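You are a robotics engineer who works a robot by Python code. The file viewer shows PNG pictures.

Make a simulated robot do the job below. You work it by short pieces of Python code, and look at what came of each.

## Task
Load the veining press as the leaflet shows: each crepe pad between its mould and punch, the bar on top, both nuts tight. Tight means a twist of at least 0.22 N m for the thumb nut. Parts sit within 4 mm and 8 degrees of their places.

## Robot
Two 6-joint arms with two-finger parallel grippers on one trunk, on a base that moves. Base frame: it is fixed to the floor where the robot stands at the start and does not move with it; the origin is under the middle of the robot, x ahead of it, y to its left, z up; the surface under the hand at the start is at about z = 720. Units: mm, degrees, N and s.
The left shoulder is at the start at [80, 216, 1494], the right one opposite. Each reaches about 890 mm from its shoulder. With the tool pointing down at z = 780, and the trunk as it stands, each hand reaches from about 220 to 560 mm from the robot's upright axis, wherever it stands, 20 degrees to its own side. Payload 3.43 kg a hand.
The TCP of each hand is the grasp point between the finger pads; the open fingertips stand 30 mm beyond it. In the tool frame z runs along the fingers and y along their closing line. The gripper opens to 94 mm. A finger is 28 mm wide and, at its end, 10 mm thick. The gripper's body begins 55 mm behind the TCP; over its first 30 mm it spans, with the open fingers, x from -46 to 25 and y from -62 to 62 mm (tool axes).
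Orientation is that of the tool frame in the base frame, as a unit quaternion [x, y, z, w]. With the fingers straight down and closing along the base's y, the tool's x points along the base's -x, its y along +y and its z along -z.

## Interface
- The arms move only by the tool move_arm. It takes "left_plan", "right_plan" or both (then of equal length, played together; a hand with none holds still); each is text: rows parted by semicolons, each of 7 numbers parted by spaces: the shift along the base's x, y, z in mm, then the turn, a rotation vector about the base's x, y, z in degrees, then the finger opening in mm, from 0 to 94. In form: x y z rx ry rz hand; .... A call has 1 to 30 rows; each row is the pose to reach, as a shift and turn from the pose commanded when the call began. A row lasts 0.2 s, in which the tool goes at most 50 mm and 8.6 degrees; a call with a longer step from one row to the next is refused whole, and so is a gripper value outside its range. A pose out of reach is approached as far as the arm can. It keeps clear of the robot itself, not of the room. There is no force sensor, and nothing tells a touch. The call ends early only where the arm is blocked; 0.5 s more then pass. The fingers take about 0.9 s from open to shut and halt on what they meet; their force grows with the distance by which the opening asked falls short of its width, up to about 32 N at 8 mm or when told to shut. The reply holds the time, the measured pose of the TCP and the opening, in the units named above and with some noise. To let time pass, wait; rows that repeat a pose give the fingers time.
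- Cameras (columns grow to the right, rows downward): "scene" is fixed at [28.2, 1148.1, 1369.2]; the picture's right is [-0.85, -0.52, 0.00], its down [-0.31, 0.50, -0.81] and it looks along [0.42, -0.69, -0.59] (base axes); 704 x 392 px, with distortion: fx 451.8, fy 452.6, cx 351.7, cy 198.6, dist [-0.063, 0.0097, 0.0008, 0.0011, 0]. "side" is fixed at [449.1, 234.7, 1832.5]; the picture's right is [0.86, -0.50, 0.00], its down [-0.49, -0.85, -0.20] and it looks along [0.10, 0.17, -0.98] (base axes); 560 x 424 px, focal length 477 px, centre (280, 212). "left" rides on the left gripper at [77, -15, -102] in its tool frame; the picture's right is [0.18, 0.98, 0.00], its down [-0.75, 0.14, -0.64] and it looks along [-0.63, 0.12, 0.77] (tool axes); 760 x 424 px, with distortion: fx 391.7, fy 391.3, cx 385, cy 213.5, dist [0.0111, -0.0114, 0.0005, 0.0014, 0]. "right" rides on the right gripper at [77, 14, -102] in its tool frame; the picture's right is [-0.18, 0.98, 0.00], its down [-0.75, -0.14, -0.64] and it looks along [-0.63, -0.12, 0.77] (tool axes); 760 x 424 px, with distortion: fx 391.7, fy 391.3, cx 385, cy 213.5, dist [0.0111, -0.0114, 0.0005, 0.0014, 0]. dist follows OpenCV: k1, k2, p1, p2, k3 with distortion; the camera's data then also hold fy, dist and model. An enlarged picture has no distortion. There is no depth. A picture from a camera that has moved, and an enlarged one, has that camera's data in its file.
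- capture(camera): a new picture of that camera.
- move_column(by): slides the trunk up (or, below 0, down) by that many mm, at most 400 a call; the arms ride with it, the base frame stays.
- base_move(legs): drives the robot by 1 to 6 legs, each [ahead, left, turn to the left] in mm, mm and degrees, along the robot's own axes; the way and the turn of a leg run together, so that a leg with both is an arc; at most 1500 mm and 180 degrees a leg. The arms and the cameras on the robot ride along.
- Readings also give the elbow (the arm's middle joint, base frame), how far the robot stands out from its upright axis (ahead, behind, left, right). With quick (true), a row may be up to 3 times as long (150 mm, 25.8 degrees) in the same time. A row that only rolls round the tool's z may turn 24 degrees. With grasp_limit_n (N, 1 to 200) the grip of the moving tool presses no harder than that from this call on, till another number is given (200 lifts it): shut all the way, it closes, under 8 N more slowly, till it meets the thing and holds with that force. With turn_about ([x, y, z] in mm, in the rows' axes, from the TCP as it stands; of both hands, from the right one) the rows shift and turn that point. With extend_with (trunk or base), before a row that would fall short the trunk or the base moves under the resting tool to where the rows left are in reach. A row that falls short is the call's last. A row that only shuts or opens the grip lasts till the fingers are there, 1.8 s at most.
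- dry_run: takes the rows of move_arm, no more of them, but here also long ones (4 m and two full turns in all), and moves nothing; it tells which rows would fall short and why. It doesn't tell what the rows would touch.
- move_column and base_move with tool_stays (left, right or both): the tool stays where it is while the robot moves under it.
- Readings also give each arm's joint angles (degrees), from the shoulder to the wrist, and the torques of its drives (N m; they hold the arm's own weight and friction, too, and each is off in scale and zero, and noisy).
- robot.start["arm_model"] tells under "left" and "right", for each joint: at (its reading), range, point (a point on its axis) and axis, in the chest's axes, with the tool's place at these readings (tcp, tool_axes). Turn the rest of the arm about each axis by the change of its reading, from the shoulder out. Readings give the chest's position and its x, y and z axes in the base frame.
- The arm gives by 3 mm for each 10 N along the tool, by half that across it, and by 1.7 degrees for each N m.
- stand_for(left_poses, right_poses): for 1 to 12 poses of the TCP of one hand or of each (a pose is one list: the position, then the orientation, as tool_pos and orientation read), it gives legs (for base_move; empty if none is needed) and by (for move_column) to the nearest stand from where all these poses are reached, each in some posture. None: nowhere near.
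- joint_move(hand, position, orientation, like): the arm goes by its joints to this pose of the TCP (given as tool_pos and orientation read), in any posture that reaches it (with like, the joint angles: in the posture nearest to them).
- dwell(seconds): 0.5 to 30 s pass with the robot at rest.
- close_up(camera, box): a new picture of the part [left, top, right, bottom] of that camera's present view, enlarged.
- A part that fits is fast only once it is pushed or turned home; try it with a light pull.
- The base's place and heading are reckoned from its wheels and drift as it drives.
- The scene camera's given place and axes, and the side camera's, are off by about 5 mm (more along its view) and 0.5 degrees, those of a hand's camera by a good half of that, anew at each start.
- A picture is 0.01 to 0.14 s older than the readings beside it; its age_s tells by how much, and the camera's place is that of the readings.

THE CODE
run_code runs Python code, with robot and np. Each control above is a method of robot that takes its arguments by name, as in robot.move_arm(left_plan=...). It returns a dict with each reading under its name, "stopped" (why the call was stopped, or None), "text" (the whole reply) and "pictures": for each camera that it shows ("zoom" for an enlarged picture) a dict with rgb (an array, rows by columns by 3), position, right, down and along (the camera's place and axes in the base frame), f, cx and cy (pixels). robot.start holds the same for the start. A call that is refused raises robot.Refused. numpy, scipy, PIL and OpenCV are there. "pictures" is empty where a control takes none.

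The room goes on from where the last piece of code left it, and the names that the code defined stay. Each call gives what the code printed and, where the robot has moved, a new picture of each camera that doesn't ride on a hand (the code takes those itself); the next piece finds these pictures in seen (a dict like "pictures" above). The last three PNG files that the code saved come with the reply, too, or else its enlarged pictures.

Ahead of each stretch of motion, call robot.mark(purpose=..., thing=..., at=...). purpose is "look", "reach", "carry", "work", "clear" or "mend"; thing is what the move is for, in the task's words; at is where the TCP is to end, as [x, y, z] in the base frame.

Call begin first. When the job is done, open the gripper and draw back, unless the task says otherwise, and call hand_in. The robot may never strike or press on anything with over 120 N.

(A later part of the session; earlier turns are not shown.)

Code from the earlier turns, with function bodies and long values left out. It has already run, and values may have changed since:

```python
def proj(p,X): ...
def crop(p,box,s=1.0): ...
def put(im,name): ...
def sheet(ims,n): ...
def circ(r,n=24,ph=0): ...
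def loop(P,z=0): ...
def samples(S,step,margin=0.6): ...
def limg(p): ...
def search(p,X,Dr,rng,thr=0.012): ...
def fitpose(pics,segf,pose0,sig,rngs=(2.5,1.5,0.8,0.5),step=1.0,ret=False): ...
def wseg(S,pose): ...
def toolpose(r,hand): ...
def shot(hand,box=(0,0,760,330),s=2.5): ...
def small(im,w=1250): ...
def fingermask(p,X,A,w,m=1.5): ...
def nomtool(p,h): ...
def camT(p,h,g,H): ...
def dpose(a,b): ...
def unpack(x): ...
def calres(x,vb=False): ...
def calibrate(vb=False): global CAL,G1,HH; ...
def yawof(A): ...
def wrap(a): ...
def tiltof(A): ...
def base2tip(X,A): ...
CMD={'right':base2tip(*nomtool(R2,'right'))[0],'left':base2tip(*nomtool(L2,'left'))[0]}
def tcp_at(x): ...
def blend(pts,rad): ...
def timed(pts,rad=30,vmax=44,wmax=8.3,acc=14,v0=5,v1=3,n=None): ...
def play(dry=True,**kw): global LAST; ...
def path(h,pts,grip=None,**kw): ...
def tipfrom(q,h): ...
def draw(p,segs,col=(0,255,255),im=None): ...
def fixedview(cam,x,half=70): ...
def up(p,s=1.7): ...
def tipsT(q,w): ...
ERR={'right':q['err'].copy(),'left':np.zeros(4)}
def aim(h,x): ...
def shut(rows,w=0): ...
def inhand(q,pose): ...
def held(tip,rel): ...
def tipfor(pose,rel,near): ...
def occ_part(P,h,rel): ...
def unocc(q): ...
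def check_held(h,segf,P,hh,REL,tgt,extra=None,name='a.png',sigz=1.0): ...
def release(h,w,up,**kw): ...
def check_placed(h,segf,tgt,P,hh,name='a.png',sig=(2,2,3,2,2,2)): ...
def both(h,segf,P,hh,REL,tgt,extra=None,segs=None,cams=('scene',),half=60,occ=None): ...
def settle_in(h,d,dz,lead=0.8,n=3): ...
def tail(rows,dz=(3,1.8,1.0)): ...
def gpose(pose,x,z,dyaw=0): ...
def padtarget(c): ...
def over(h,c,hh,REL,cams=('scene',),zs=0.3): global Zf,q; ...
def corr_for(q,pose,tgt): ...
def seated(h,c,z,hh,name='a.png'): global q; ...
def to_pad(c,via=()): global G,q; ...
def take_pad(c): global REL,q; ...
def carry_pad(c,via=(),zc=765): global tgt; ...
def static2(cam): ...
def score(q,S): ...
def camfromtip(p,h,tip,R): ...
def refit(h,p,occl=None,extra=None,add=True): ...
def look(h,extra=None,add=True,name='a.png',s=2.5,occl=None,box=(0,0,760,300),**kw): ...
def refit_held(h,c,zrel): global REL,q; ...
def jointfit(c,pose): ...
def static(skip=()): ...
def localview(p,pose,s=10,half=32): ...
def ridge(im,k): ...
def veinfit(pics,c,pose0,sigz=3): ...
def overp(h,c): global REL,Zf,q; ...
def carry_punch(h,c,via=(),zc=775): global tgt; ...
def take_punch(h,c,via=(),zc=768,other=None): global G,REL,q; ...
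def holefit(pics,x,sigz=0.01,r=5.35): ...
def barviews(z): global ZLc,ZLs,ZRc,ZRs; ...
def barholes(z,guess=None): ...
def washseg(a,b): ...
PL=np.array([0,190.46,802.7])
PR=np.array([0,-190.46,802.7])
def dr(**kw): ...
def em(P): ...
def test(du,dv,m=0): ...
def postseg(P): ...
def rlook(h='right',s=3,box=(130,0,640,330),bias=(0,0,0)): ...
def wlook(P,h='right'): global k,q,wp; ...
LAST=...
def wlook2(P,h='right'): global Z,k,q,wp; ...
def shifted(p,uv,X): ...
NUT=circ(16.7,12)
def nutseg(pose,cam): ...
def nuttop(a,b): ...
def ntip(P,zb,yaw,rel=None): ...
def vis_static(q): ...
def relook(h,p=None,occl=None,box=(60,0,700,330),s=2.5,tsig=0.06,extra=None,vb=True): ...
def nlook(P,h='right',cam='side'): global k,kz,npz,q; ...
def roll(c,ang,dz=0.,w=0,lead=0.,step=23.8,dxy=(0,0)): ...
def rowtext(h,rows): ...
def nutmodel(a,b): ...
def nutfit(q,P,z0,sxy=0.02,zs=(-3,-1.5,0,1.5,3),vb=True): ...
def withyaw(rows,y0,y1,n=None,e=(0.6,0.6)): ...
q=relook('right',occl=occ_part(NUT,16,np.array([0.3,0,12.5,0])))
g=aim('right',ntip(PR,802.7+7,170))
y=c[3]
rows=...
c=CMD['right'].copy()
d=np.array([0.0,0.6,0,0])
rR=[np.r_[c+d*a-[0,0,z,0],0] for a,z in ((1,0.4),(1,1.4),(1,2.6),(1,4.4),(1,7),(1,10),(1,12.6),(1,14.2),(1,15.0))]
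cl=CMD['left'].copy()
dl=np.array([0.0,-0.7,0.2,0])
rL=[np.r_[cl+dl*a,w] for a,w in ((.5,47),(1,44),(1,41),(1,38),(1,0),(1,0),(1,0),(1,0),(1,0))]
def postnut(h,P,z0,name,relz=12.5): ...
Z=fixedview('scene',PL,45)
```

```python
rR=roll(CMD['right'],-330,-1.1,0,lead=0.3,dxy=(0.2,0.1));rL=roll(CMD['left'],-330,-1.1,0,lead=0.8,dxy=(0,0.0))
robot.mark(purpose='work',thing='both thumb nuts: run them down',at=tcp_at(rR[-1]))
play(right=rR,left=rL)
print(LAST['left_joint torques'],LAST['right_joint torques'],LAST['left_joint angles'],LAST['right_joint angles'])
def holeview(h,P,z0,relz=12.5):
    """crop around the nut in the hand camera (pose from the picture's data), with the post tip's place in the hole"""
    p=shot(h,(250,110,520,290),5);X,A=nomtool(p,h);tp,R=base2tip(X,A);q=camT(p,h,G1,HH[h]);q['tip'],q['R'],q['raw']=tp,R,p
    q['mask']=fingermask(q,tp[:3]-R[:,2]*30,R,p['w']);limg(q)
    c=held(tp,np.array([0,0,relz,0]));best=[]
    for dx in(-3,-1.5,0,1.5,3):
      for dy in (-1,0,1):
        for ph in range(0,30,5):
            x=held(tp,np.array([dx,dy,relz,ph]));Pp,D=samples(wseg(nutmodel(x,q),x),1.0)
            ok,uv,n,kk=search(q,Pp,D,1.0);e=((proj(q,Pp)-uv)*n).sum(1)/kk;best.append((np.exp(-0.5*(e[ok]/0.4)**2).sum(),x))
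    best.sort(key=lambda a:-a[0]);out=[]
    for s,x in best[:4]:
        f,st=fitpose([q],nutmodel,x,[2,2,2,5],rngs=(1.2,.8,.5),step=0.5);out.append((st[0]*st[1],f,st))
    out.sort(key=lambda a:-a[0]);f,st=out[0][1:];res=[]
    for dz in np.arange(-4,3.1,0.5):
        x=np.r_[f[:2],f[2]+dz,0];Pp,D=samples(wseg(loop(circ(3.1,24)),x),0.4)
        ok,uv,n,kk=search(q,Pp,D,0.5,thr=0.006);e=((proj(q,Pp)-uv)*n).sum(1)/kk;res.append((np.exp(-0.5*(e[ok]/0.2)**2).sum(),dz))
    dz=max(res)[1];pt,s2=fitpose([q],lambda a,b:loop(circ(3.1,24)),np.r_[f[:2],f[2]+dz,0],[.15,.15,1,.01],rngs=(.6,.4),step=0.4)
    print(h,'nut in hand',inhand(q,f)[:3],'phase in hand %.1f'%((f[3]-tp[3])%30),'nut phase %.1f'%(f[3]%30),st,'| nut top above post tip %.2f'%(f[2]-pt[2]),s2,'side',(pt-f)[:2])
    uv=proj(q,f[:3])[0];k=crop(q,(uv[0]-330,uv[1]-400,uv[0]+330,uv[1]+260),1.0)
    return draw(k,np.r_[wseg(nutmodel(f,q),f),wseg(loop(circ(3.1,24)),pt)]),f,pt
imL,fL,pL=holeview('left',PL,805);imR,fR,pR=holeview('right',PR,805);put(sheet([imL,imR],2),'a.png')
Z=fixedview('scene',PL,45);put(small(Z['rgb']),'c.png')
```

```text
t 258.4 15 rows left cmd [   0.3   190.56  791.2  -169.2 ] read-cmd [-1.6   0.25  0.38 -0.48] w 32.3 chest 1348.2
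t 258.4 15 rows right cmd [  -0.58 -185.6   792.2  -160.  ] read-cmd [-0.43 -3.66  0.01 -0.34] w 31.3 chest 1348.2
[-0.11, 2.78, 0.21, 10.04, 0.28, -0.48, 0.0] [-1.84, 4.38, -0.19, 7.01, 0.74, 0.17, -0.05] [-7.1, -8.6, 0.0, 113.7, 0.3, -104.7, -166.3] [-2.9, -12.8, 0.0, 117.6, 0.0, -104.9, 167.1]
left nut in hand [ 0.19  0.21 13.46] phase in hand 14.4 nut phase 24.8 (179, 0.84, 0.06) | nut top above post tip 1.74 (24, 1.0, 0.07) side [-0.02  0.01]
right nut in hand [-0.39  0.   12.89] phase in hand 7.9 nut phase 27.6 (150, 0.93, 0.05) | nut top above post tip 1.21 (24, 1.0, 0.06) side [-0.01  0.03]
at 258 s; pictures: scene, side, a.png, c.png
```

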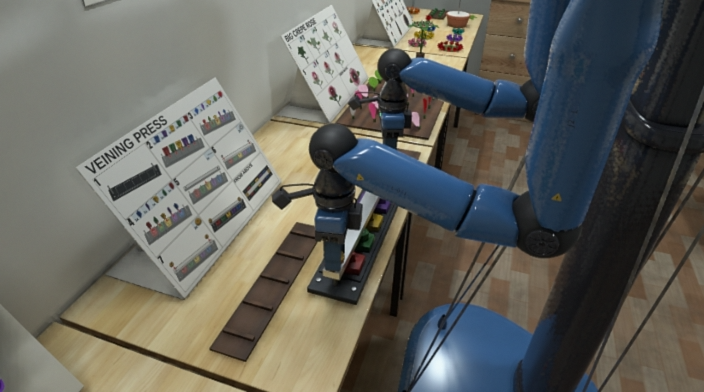

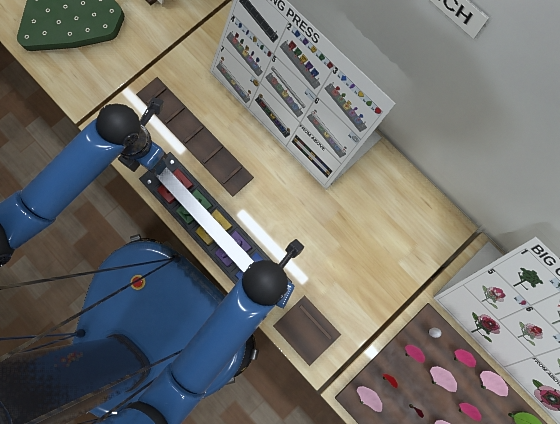

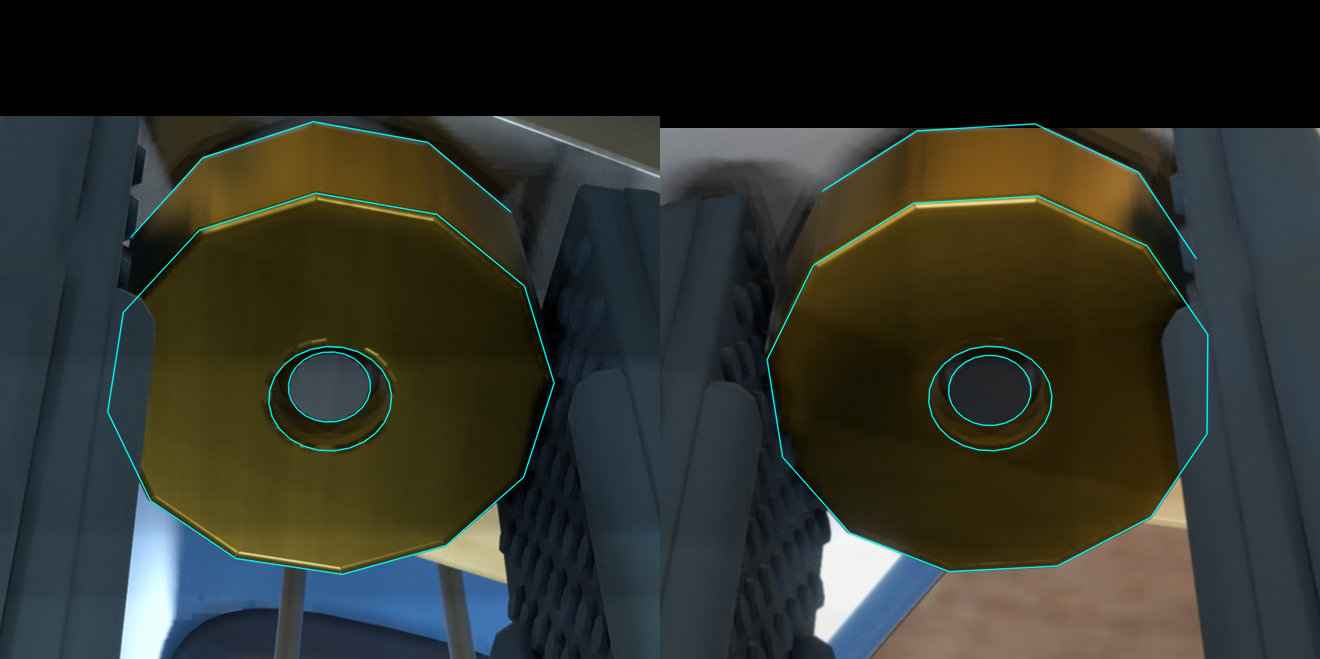

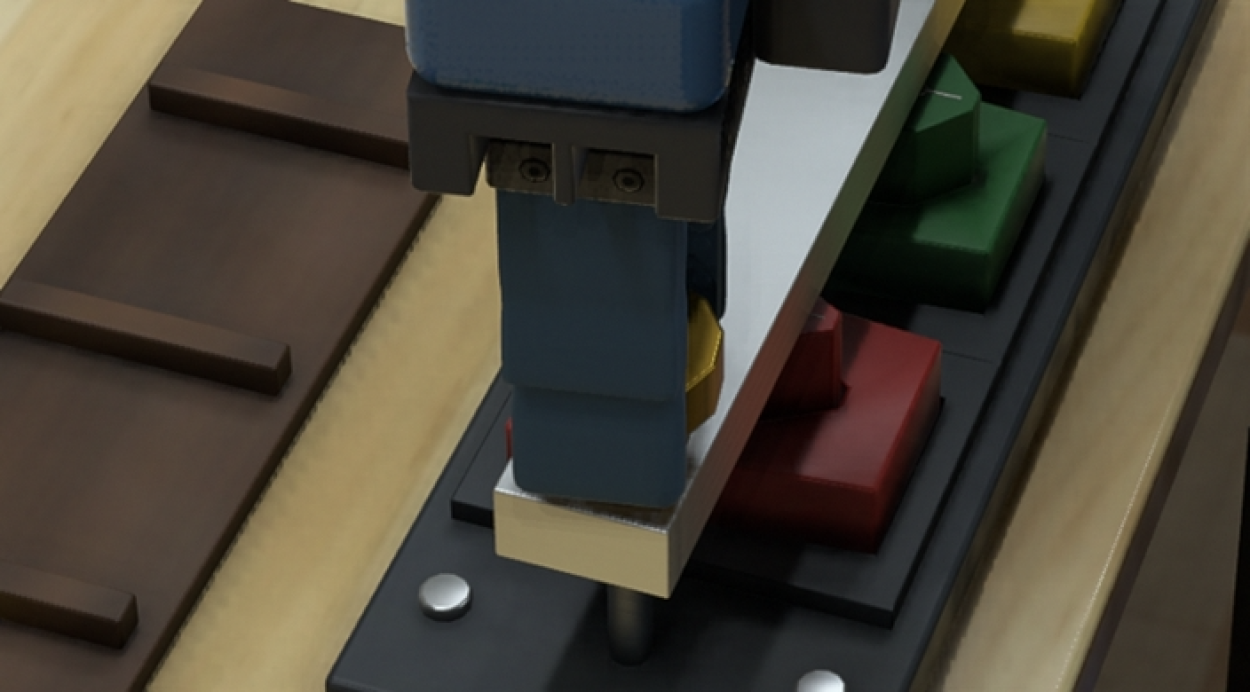

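```python
def W():return LAST['left_grip_width'],LAST['right_grip_width']
def J7():return LAST['left_joint torques'][6],LAST['right_joint torques'][6]
def regrip(back,limit=12,w=42):
    hs=list(back)
    play(**{h:[np.r_[CMD[h],w]] for h in hs})
    if min(LAST[h+'_grip_width'] for h in hs)<38:raise RuntimeError('not open yet')
    R={h:roll(CMD[h],back[h],0,w) for h in hs};n=max(len(r) for r in R.values())
    for h in hs:R[h]=np.r_[R[h],np.repeat(R[h][-1:],n-len(R[h]),0),[np.r_[R[h][-1][:4],0]]]
    play(**R,grasp_limit_n=limit)
    if max(LAST[h+'_grip_width'] for h in hs)>33.6:
        globals()['LAST']=robot.dwell(seconds=0.5);print('waited',W())
    print('widths',W(),'J7',J7())
def both():
    global fL,fR,pL,pR
    imL,fL,pL=holeview('left',PL,805);imR,fR,pR=holeview('right',PR,805);put(sheet([imL[100:],imR[100:]],2),'a.png')
    print('torq',LAST['left_joint torques'],LAST['right_joint torques'])
regrip({'left':330,'right':330})
both()
play(right=roll(CMD['right'],-330,-1.15,0),left=roll(CMD['left'],-330,-0.9,0))
both()
Z=fixedview('scene',PL,45);put(small(Z['rgb']),'c.png')
```

```text
t 259.2 1 rows left cmd [   0.3   190.56  791.2  -169.2 ] read-cmd [-2.85  0.13 -0.92 -0.48] w 42.2 chest 1348.1
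t 259.2 1 rows right cmd [  -0.58 -185.6   792.2  -160.  ] read-cmd [-1.27 -2.23 -0.99 -0.12] w 42.3 chest 1348.1
t 264.3 16 rows left cmd [  0.3  190.56 791.2  160.8 ] read-cmd [-0.99  0.11  0.59 -0.22] w 32.4 chest 1349.0
t 264.3 16 rows right cmd [  -0.58 -185.6   792.2   170.  ] read-cmd [-0.94 -4.12 -1.69 -0.13] w 33.4 chest 1349.0
widths (32.4, 33.4) J7 (-0.04, -0.09)
left nut in hand [ 0.24  0.22 12.44] phase in hand 12.6 nut phase 23.2 (174, 0.91, 0.06) | nut top above post tip 1.88 (24, 0.92, 0.07) side [-0.03 -0.09]
right nut in hand [-0.36  0.05 13.37] phase in hand 7.3 nut phase 27.3 (168, 0.89, 0.06) | nut top above post tip 1.13 (24, 1.0, 0.07) side [0.01 0.05]
torq [1.71, 5.15, 0.09, 10.05, -0.98, 0.46, -0.04] [-0.43, 5.12, 0.25, 6.55, -0.17, -0.1, -0.09]
t 268.7 15 rows left cmd [   0.3   190.56  790.3  -169.2 ] read-cmd [-1.8   0.21 -0.42 -0.6 ] w 31.3 chest 1349.0
t 268.7 15 rows right cmd [  -0.58 -185.6   791.05 -160.  ] read-cmd [-1.   -3.37 -0.84 -0.34] w 33.3 chest 1349.0
left nut in hand [ 0.13  0.47 11.84] phase in hand 17.5 nut phase 27.7 (154, 0.74, 0.14) | nut top above post tip 0.64 (24, 1.0, 0.04) side [-0.01  0.01]
right nut in hand [-0.43  0.01 13.48] phase in hand 9.2 nut phase 28.8 (168, 0.95, 0.06) | nut top above post tip 0.15 (24, 0.96, 0.03) side [-0.    0.05]
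torq [1.24, 3.26, 0.12, 8.93, -0.73, -0.05, 0.05] [-1.6, 4.33, 0.03, 6.84, 0.67, -0.1, -0.12]
at 269 s; pictures: scene, side, a.png, c.png
```

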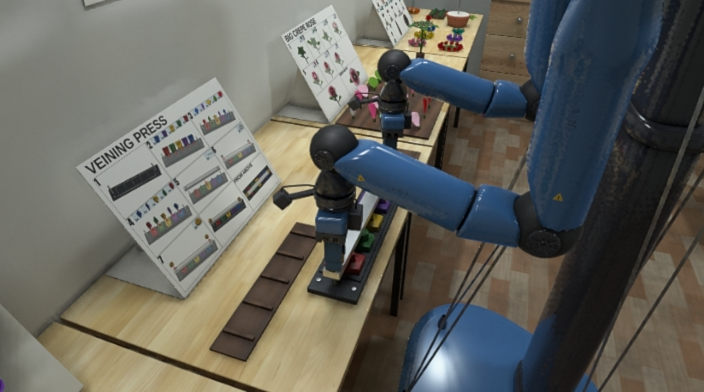

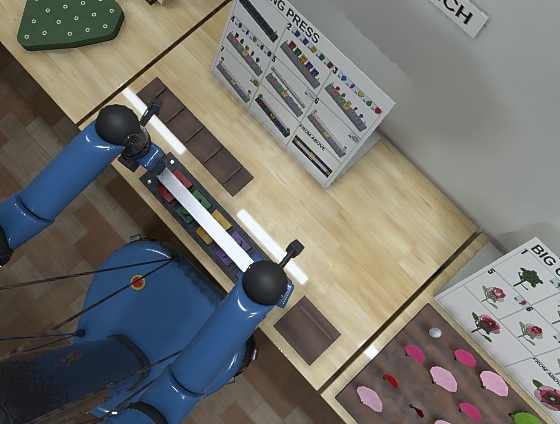

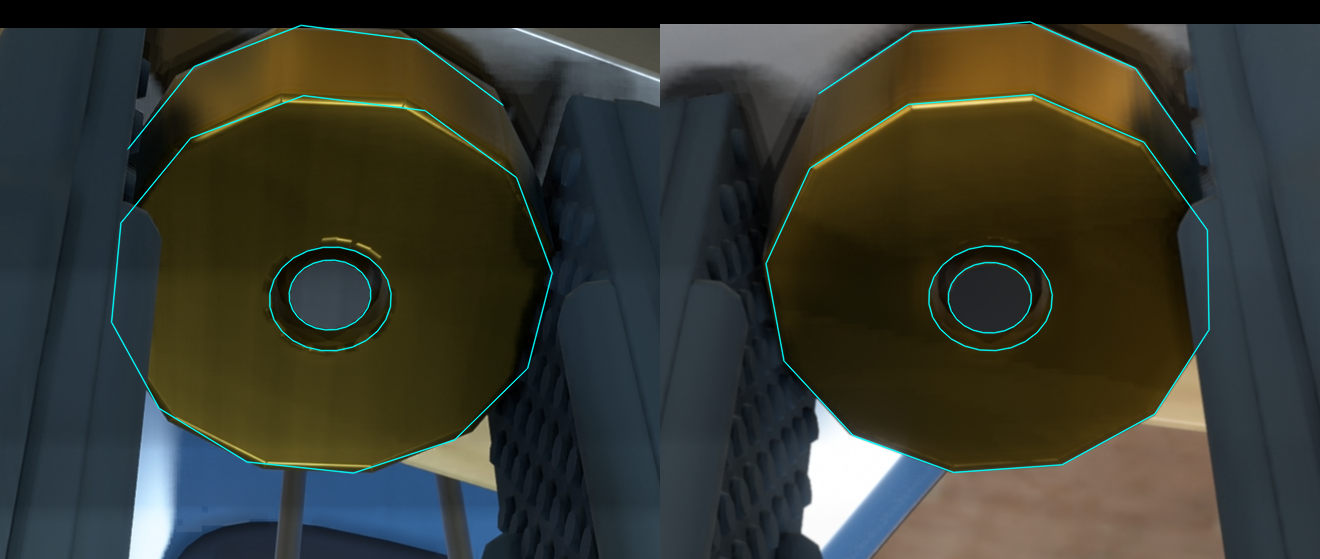

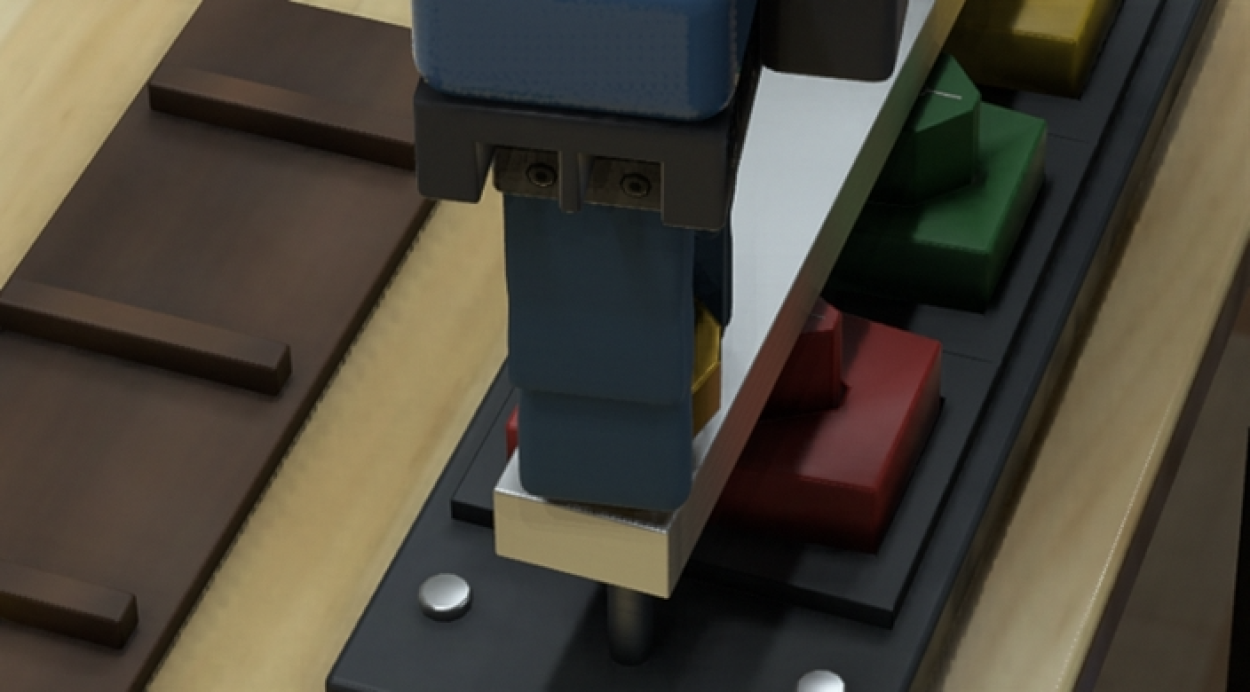

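```python
regrip({'left':315,'right':301.7})
both()
n=len(roll(CMD['left'],-315))
rR=roll(CMD['right'],-160,-0.45,0,step=12.1);rL=roll(CMD['left'],-315,-1.1,0);print(len(rR),len(rL))
play(right=rR,left=rL)
both()
Z=fixedview('scene',PL,45);put(small(Z['rgb']),'c.png')
```

```text
t 269.4 1 rows left cmd [   0.3   190.56  790.3  -169.2 ] read-cmd [-3.01  1.12 -2.32 -0.26] w 42.3 chest 1349.4
t 269.4 1 rows right cmd [  -0.58 -185.6   791.05 -160.  ] read-cmd [-0.59 -3.36  0.06 -0.23] w 42.0 chest 1349.4
t 274.7 16 rows left cmd [  0.3  190.56 790.3  145.8 ] read-cmd [-0.76  0.67 -0.11 -0.48] w 31.2 chest 1348.2
t 274.7 16 rows right cmd [  -0.58 -185.6   791.05  141.7 ] read-cmd [-1.41 -5.55 -0.74 -0.24] w 31.3 chest 1348.2
widths (31.2, 31.3) J7 (-0.09, -0.06)
left nut in hand [ 0.1   0.48 12.07] phase in hand 7.9 nut phase 3.1 (162, 0.85, 0.11) | nut top above post tip 1.03 (24, 0.96, 0.03) side [-0.02 -0.03]
right nut in hand [-0.06  0.01 14.55] phase in hand 29.7 nut phase 21.0 (177, 0.82, 0.12) | nut top above post tip 0.17 (24, 1.0, 0.03) side [0.01 0.01]
torq [1.63, 4.27, 0.04, 11.55, -0.64, -0.16, -0.09] [-0.72, 5.02, 0.13, 7.1, -0.12, 0.24, -0.06]
15 15
t 278.5 15 rows left cmd [   0.3   190.56  789.2  -169.2 ] read-cmd [-2.23  0.26  0.18 -0.71] w 31.2 chest 1348.2
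t 278.5 15 rows right cmd [  -0.58 -185.6   790.6   -18.3 ] read-cmd [-0.5  -3.17 -3.19 -0.08] w 31.3 chest 1348.2
left nut in hand [-0.33  0.71 12.4 ] phase in hand 10.3 nut phase 20.5 (157, 0.82, 0.13) | nut top above post tip -0.42 (24, 1.0, 0.07) side [-0.11  0.22]
right nut in hand [-0.63  0.03 15.2 ] phase in hand 7.3 nut phase 18.9 (162, 0.93, 0.04) | nut top above post tip -0.57 (24, 1.0, 0.07) side [0.03 0.  ]
torq [1.73, 4.7, 0.03, 11.67, -1.22, 0.49, -0.09] [-0.41, 5.78, 0.24, 8.35, -0.13, 0.18, -0.16]
at 279 s; pictures: scene, side, a.png, c.png
```

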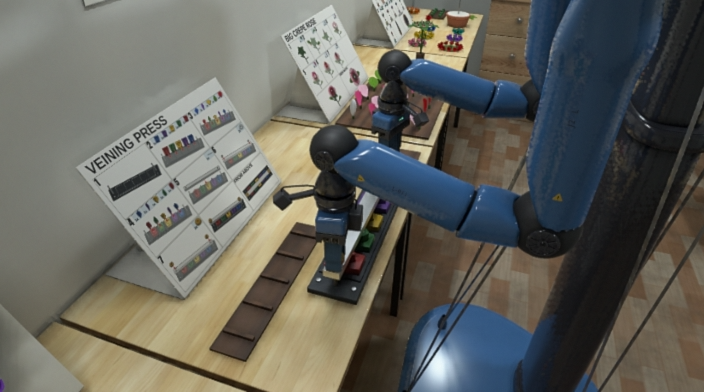

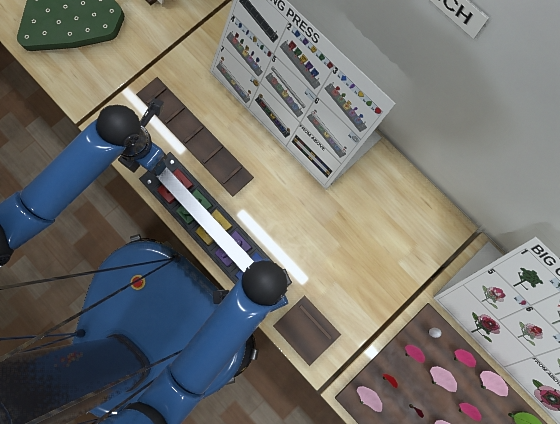

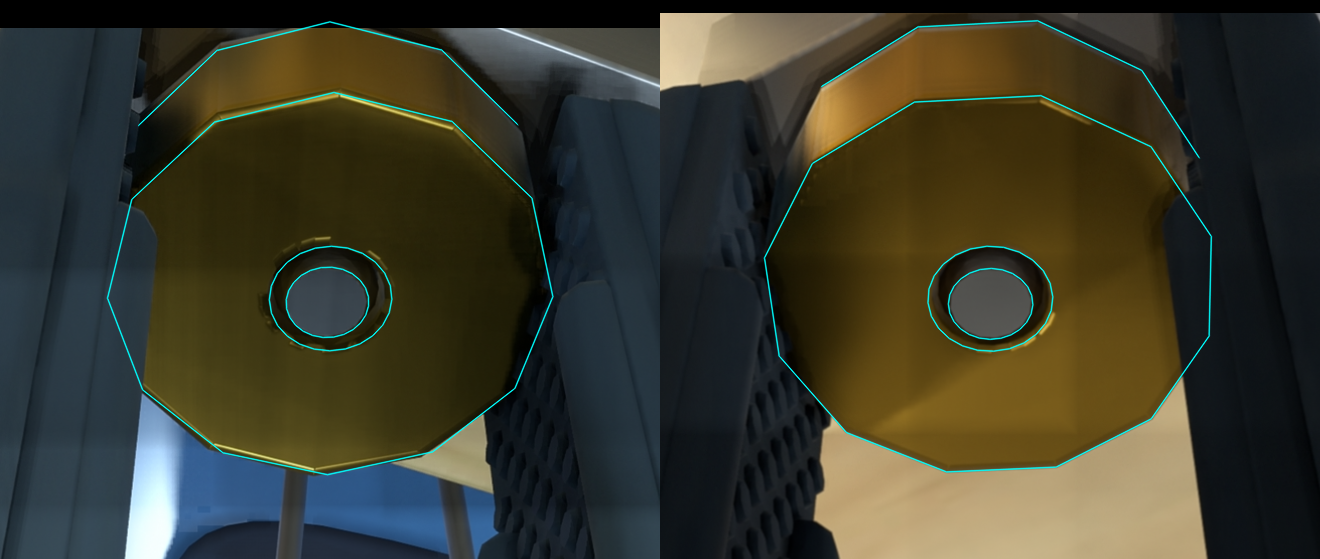

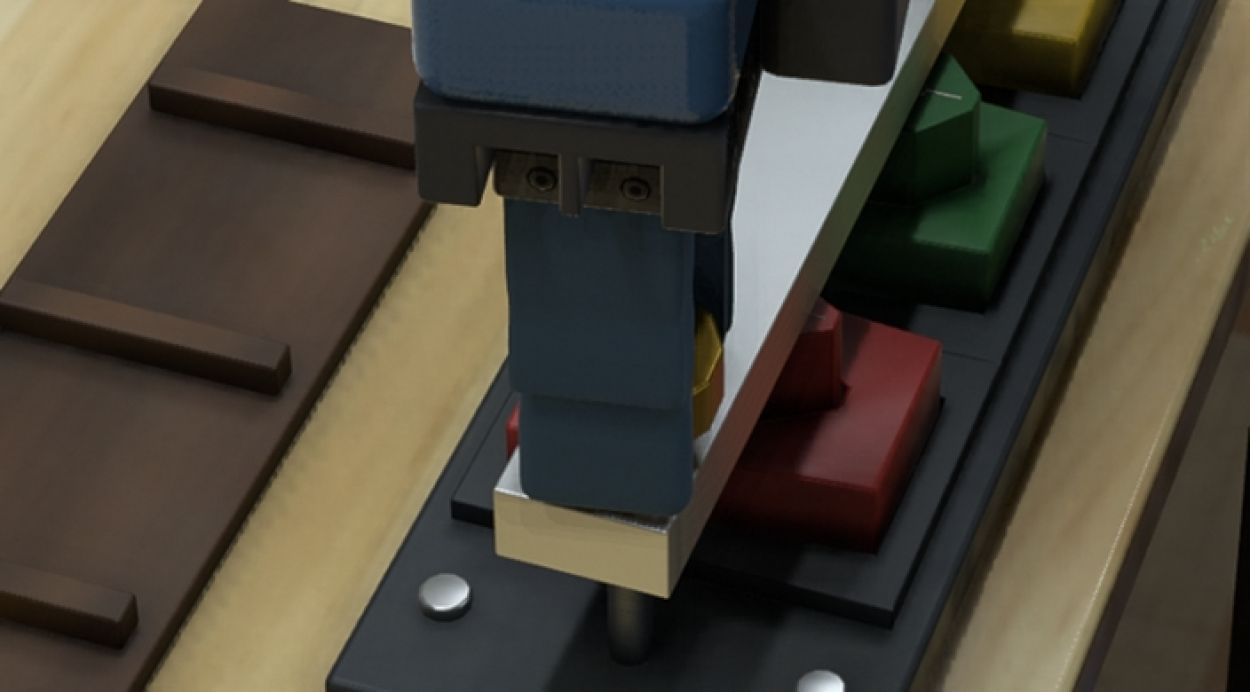

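```python
regrip({'left':315,'right':180})
print('zero',J7())
robot.mark(purpose='work',thing='both thumb nuts: tighten evenly',at=tcp_at(CMD['right']))
LOG=[]
def step(aL,aR,rate=12):
    pl={}
    if aL:pl['left']=roll(CMD['left'],-aL,-aL*1.25/360,0,step=rate)
    if aR:pl['right']=roll(CMD['right'],-aR,-aR*0.6/360,0,step=rate)
    play(**pl)
    e={h:wrap(base2tip(*toolpose(LAST,h))[0][3]-CMD[h][3]) for h in CMD}
    LOG.append((CMD['left'][3],CMD['right'][3],*J7(),*W(),e['left'],e['right']));print('  yawL %.0f yawR %.0f  J7 %.2f %.2f  w %.1f %.1f  lag %.2f %.2f'%LOG[-1])
step(80,80,20)
both()
```

```text
t 279.5 1 rows left cmd [   0.3   190.56  789.2  -169.2 ] read-cmd [-1.09  1.05  0.58 -0.37] w 42.5 chest 1348.2
t 279.5 1 rows right cmd [  -0.58 -185.6   790.6   -18.3 ] read-cmd [-0.25 -2.5  -1.39 -0.08] w 42.2 chest 1348.2
t 285.1 16 rows left cmd [  0.3  190.56 789.2  145.8 ] read-cmd [-1.42 -0.62 -1.31 -0.34] w 31.1 chest 1348.2
t 285.1 16 rows right cmd [  -0.58 -185.6   790.6   161.7 ] read-cmd [-0.25 -2.53 -1.09 -0.2 ] w 31.4 chest 1348.2
widths (31.1, 31.4) J7 (0.04, -0.03)
zero (0.04, -0.03)
t 286.5 5 rows left cmd [  0.3  190.56 788.92  65.8 ] read-cmd [-1.95 -0.57 -1.34 -0.36] w 31.1 chest 1348.2
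t 286.5 5 rows right cmd [  -0.58 -185.6   790.47   81.7 ] read-cmd [-0.21 -2.66 -1.25 -0.27] w 31.4 chest 1348.2
  yawL 66 yawR 82  J7 -0.06 -0.03  w 31.1 31.4  lag -0.36 -0.27
left nut in hand [-0.24  0.2  14.61] phase in hand 22.0 nut phase 27.4 (165, 0.87, 0.03) | nut top above post tip -0.80 (24, 1.0, 0.05) side [0.   0.01]
right nut in hand [ 0.57 -0.12 12.27] phase in hand 7.9 nut phase 29.4 (158, 0.89, 0.11) | nut top above post tip -0.62 (24, 1.0, 0.01) side [ 0.03 -0.  ]
torq [0.17, 5.27, 0.16, 11.28, -0.38, 0.08, -0.06] [-0.34, 3.16, 0.06, 6.78, 0.25, -0.44, -0.03]
at 286 s; pictures: scene, side, a.png
```

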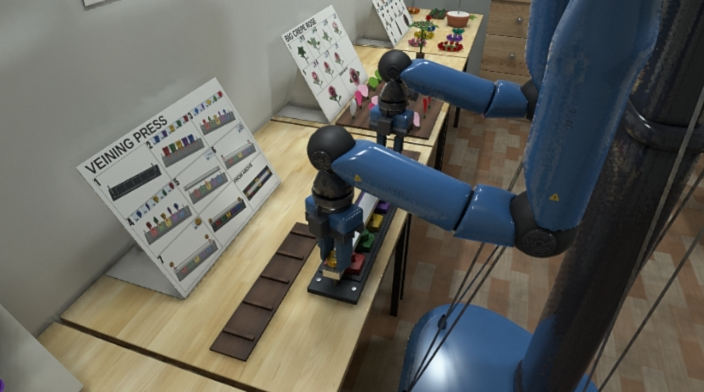

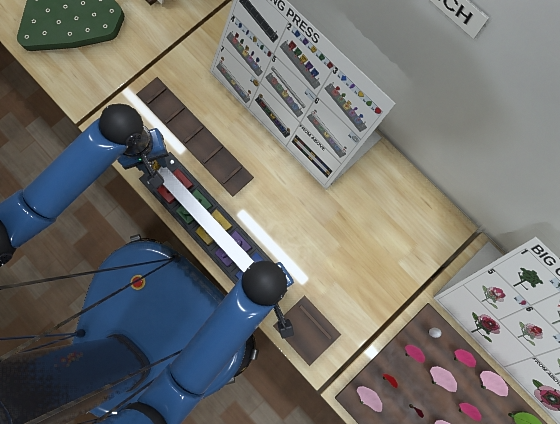

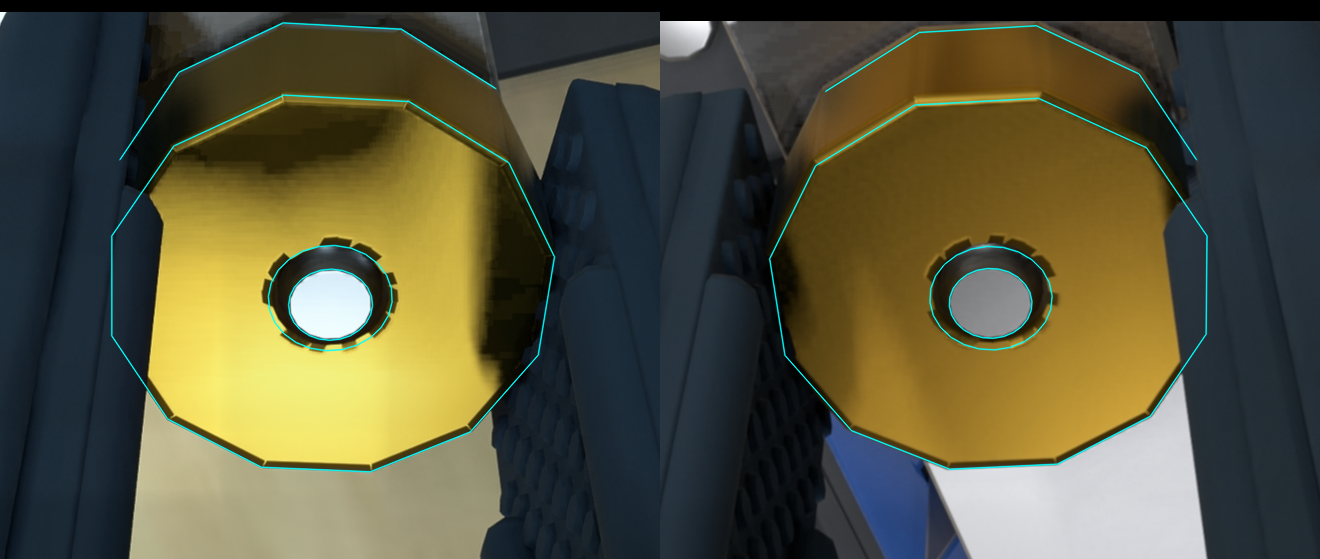

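```python
ZL,ZR=-0.04,-0.07
def T():a,b=J7();return -(a-ZL),b-ZR
for i in range(7):
    step(30,30,15);t=T()
    if max(abs(t[0]),abs(t[1]))>0.13 or max(W())>31.7:break
print(T());both()
Z=fixedview('scene',PL,45);put(small(Z['rgb']),'c.png')
```

```text
t 287.4 3 rows left cmd [  0.3  190.56 788.82  35.8 ] read-cmd [-2.09 -0.35 -1.33 -0.39] w 31.1 chest 1348.2
t 287.4 3 rows right cmd [  -0.58 -185.6   790.42   51.7 ] read-cmd [-0.17 -2.67 -1.3  -0.39] w 31.4 chest 1348.2
  yawL 36 yawR 52  J7 -0.08 -0.02  w 31.1 31.4  lag -0.39 -0.39
t 288.3 3 rows left cmd [  0.3  190.56 788.71   5.8 ] read-cmd [-2.03 -0.22 -1.33 -0.38] w 31.1 chest 1348.2
t 288.3 3 rows right cmd [  -0.58 -185.6   790.37   21.7 ] read-cmd [-0.27 -2.64 -1.36 -0.01] w 31.4 chest 1348.2
  yawL 6 yawR 22  J7 -0.06 -0.06  w 31.1 31.4  lag -0.38 -0.01
t 289.2 3 rows left cmd [  0.3  190.56 788.61 -24.2 ] read-cmd [-2.07  0.01 -1.23 -0.16] w 31.1 chest 1348.2
t 289.2 3 rows right cmd [  -0.58 -185.6   790.32   -8.3 ] read-cmd [-0.27 -2.63 -1.41  0.  ] w 31.4 chest 1348.2
  yawL -24 yawR -8  J7 -0.10 0.00  w 31.1 31.4  lag -0.16 0.00
t 290.1 3 rows left cmd [  0.3  190.56 788.51 -54.2 ] read-cmd [-1.73  1.7  -1.53 -0.24] w 31.1 chest 1349.0
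t 290.1 3 rows right cmd [  -0.58 -185.6   790.27  -38.3 ] read-cmd [-0.31 -2.63 -1.46 -0.1 ] w 31.4 chest 1349.0
  yawL -54 yawR -38  J7 0.01 -0.10  w 31.1 31.4  lag -0.24 -0.10
t 291.4 3 rows left cmd [  0.3  190.56 788.4  -84.2 ] read-cmd [-1.6   1.73 -1.42 -0.36] w 31.1 chest 1349.1
t 291.4 3 rows right cmd [  -0.58 -185.6   790.22  -68.3 ] read-cmd [-0.36 -2.54 -1.51 -0.35] w 31.4 chest 1349.1
  yawL -84 yawR -68  J7 0.04 -0.06  w 31.1 31.4  lag -0.36 -0.35
t 293.1 3 rows left cmd [   0.3   190.56  788.3  -114.2 ] read-cmd [-1.38  1.72 -1.42 -0.19] w 31.1 chest 1349.0
t 293.1 3 rows right cmd [  -0.58 -185.6   790.17  -98.3 ] read-cmd [-0.09 -3.51 -1.75 -0.19] w 31.4 chest 1349.0
  yawL -114 yawR -98  J7 -0.03 -0.14  w 31.1 31.4  lag -0.19 -0.19
t 294.7 3 rows left cmd [   0.3   190.56  788.19 -144.2 ] read-cmd [-1.31  1.58 -1.31 -0.14] w 31.1 chest 1348.9
t 294.7 3 rows right cmd [  -0.58 -185.6   790.12 -128.3 ] read-cmd [-0.1  -3.58 -1.8  -0.29] w 31.4 chest 1348.9
  yawL -144 yawR -128  J7 0.02 -0.14  w 31.1 31.4  lag -0.14 -0.29
(-0.06, -0.07)
left nut in hand [-0.27  0.21 14.35] phase in hand 22.0 nut phase 27.6 (164, 0.88, 0.03) | nut top above post tip -1.58 (24, 1.0, 0.09) side [-0.01 -0.02]
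right nut in hand [-0.53 -0.04 13.88] phase in hand 1.4 nut phase 22.8 (162, 0.81, 0.13) | nut top above post tip -1.35 (24, 1.0, 0.08) side [-0.   -0.02]
torq [0.95, 6.64, -0.18, 14.77, -0.16, 0.53, 0.02] [-0.45, 5.33, -0.07, 9.44, -0.01, -0.31, -0.14]
at 295 s; pictures: scene, side, a.png, c.png
```

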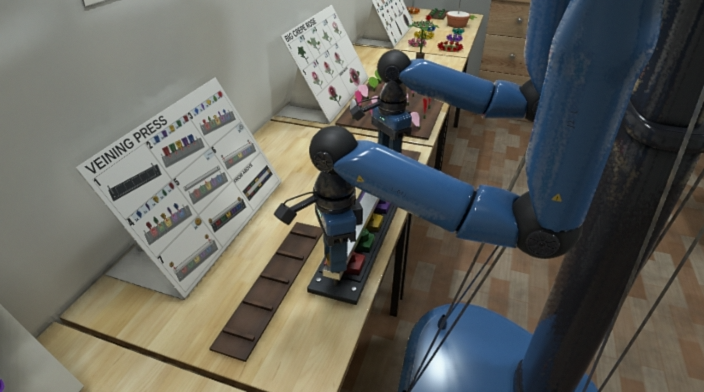

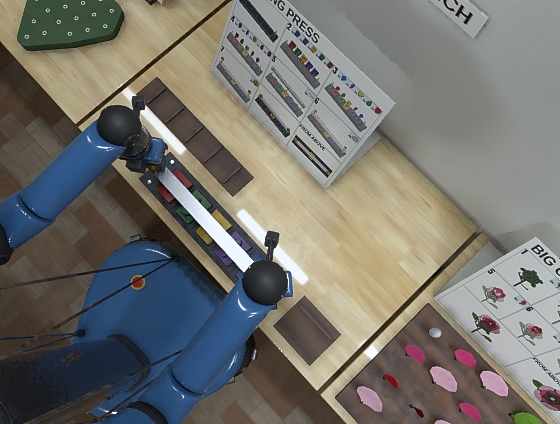

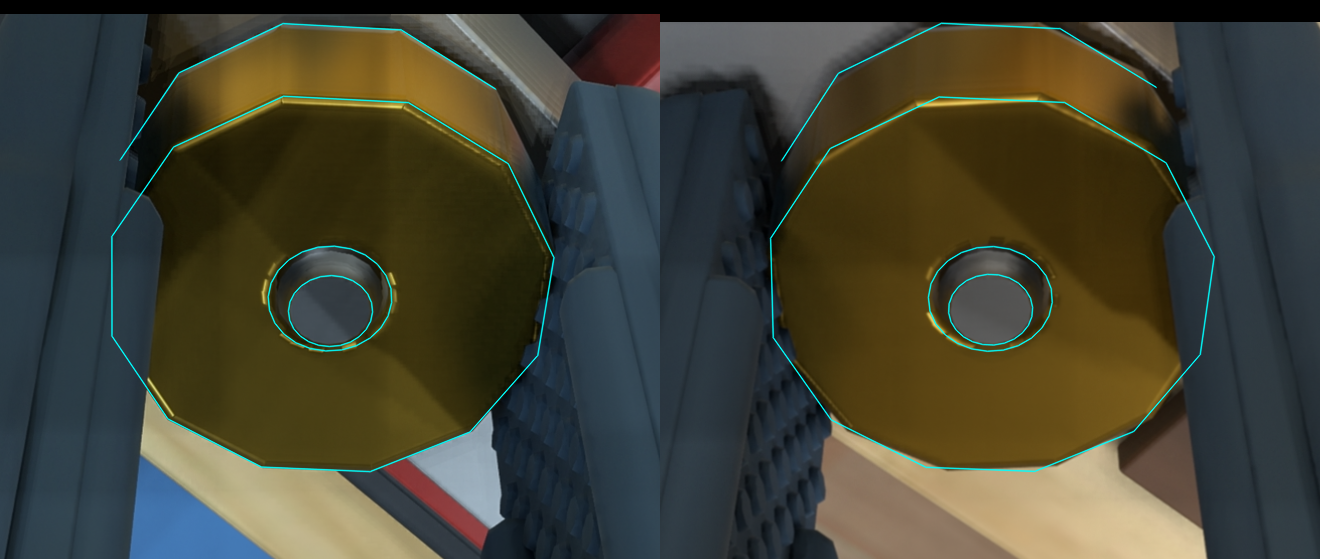

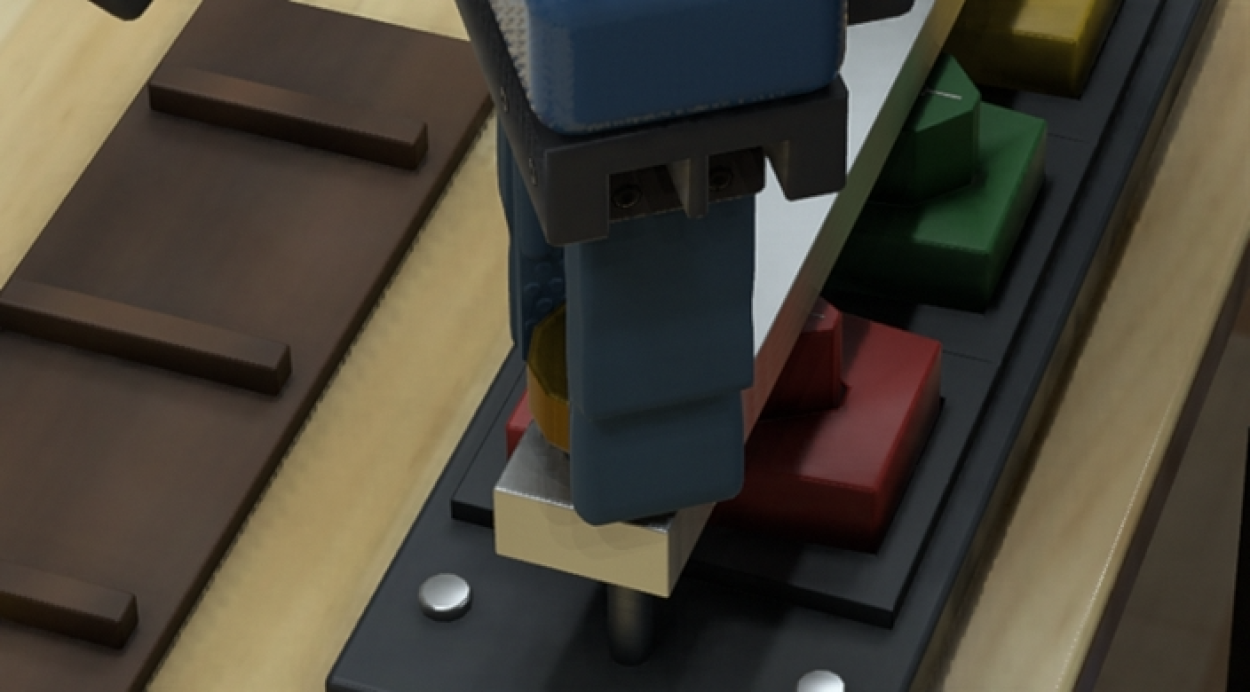

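```python
robot.mark(purpose='work',thing='both thumb nuts: regrip and tighten evenly',at=tcp_at(CMD['right']))
regrip({'left':270,'right':270})
both()
Z=fixedview('scene',PL,30);uv=proj(Z,[0,190,792])[0];H,Wd=Z['rgb'].shape[:2];kz=crop(Z,(uv[0]-Wd/6,uv[1]-Wd/8,uv[0]+Wd/6,uv[1]+Wd/8),1200/(Wd/3));put(kz['rgb'],'c.png')
```

```text
t 296.5 1 rows left cmd [   0.3   190.56  788.19 -144.2 ] read-cmd [-2.09  0.58 -0.11 -0.24] w 42.3 chest 1349.1
t 296.5 1 rows right cmd [  -0.58 -185.6   790.12 -128.3 ] read-cmd [-0.83 -3.61  0.19 -0.29] w 42.2 chest 1349.1
t 301.3 14 rows left cmd [  0.3  190.56 788.19 125.8 ] read-cmd [-1.88  1.19  1.49 -0.02] w 31.1 chest 1349.1
t 301.3 14 rows right cmd [  -0.58 -185.6   790.12  141.7 ] read-cmd [-0.5  -3.26 -0.31 -0.21] w 31.0 chest 1349.1
widths (31.1, 31.0) J7 (0.04, -0.1)
left nut in hand [-0.54  0.53 11.07] phase in hand 22.1 nut phase 27.9 (139, 0.9, 0.05) | nut top above post tip -1.07 (24, 1.0, 0.04) side [-0.01  0.01]
right nut in hand [ 0.67 -0.15 11.25] phase in hand 7.2 nut phase 28.7 (150, 0.93, 0.06) | nut top above post tip -1.36 (24, 1.0, 0.05) side [0.05 0.06]
torq [-0.16, 2.96, 0.26, 9.83, 0.15, -0.62, 0.04] [-0.59, 5.59, 0.21, 8.49, 0.26, 0.31, -0.1]
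at 301 s; pictures: scene, side, a.png, c.png
```

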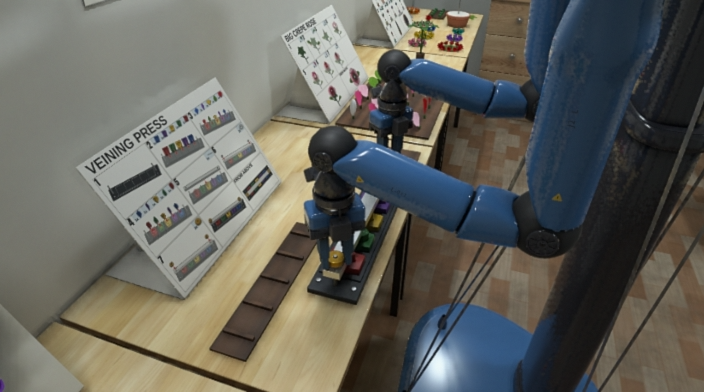

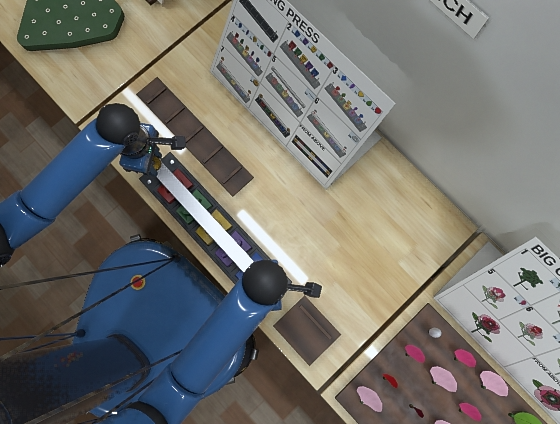

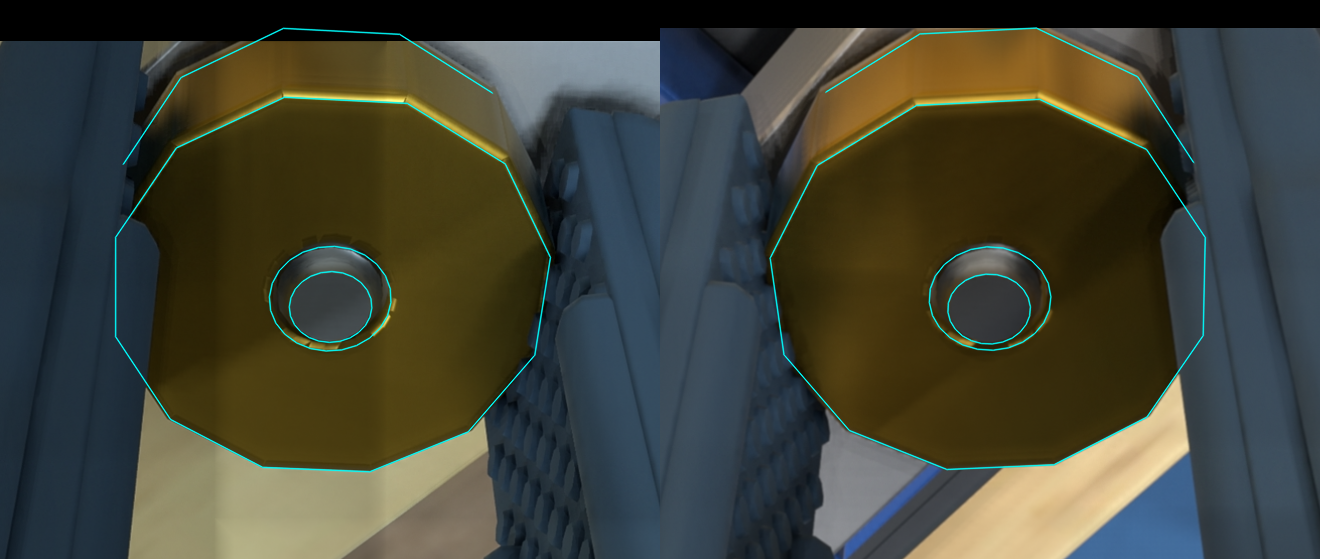

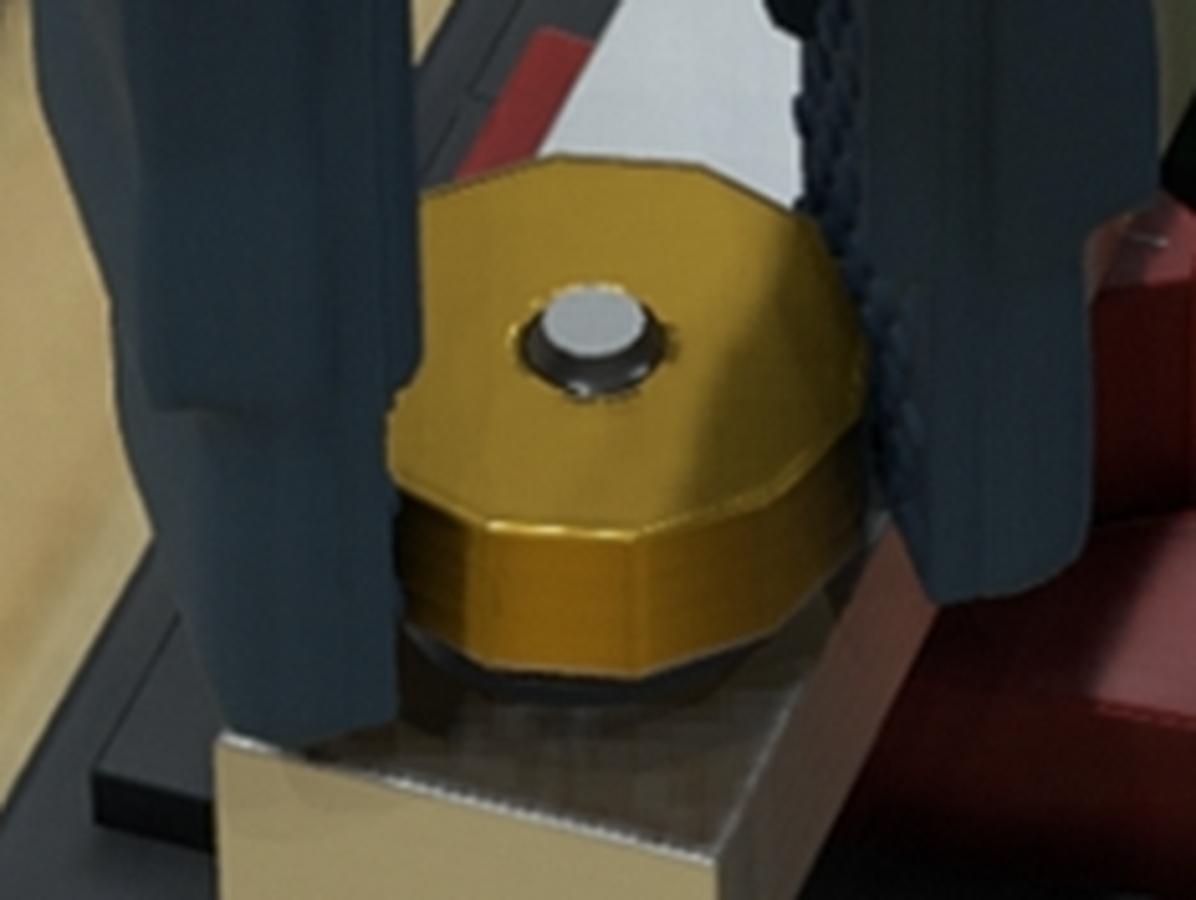

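```python
ZL,ZR=-0.02,-0.08
def step(aL,aR,rate=12):
    pl={}
    if aL:pl['left']=roll(CMD['left'],-aL,-aL*1.25/360,0,step=rate)
    if aR:pl['right']=roll(CMD['right'],-aR,-aR*1.25/360,0,step=rate)
    import io,contextlib
    with contextlib.redirect_stdout(io.StringIO()):play(**pl)
    e={h:wrap(base2tip(*toolpose(LAST,h))[0][3]-CMD[h][3]) for h in CMD}
    LOG.append((CMD['left'][3],CMD['right'][3],*J7(),*W(),e['left'],e['right']));print('t',LAST['time'],'yawL %.0f yawR %.0f  J7 %.2f %.2f  w %.1f %.1f  lag %.2f %.2f'%LOG[-1],'J4',LAST['left_joint torques'][3],LAST['right_joint torques'][3])
for a in (60,40,40,35,35,35,35):
    step(a,a,20);t=T()
    if max(abs(t[0]),abs(t[1]))>0.13 or max(W())>31.6:break
print(T());both()
def sceneL():
    Z=fixedview('scene',PL,45);put(small(Z['rgb']),'c.png')
sceneL()
```

```text
t 302.6 yawL 66 yawR 82  J7 -0.29 -0.08  w 31.3 31.0  lag -0.03 -0.35 J4 8.72 6.75
(0.26999999999999996, 0.0)
left nut in hand [-0.64  0.64 10.8 ] phase in hand 23.8 nut phase 29.5 (144, 0.85, 0.05) | nut top above post tip -2.34 (24, 1.0, 0.03) side [ 0.11 -0.02]
right nut in hand [ 0.66 -0.18 11.24] phase in hand 7.8 nut phase 29.1 (152, 0.87, 0.1) | nut top above post tip -1.48 (24, 1.0, 0.01) side [ 0.04 -0.01]
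torq [0.53, 3.35, 0.12, 8.72, 0.38, -0.69, -0.29] [-1.26, 4.13, -0.07, 6.75, 0.7, -0.33, -0.08]
at 303 s; pictures: scene, side, a.png, c.png
```

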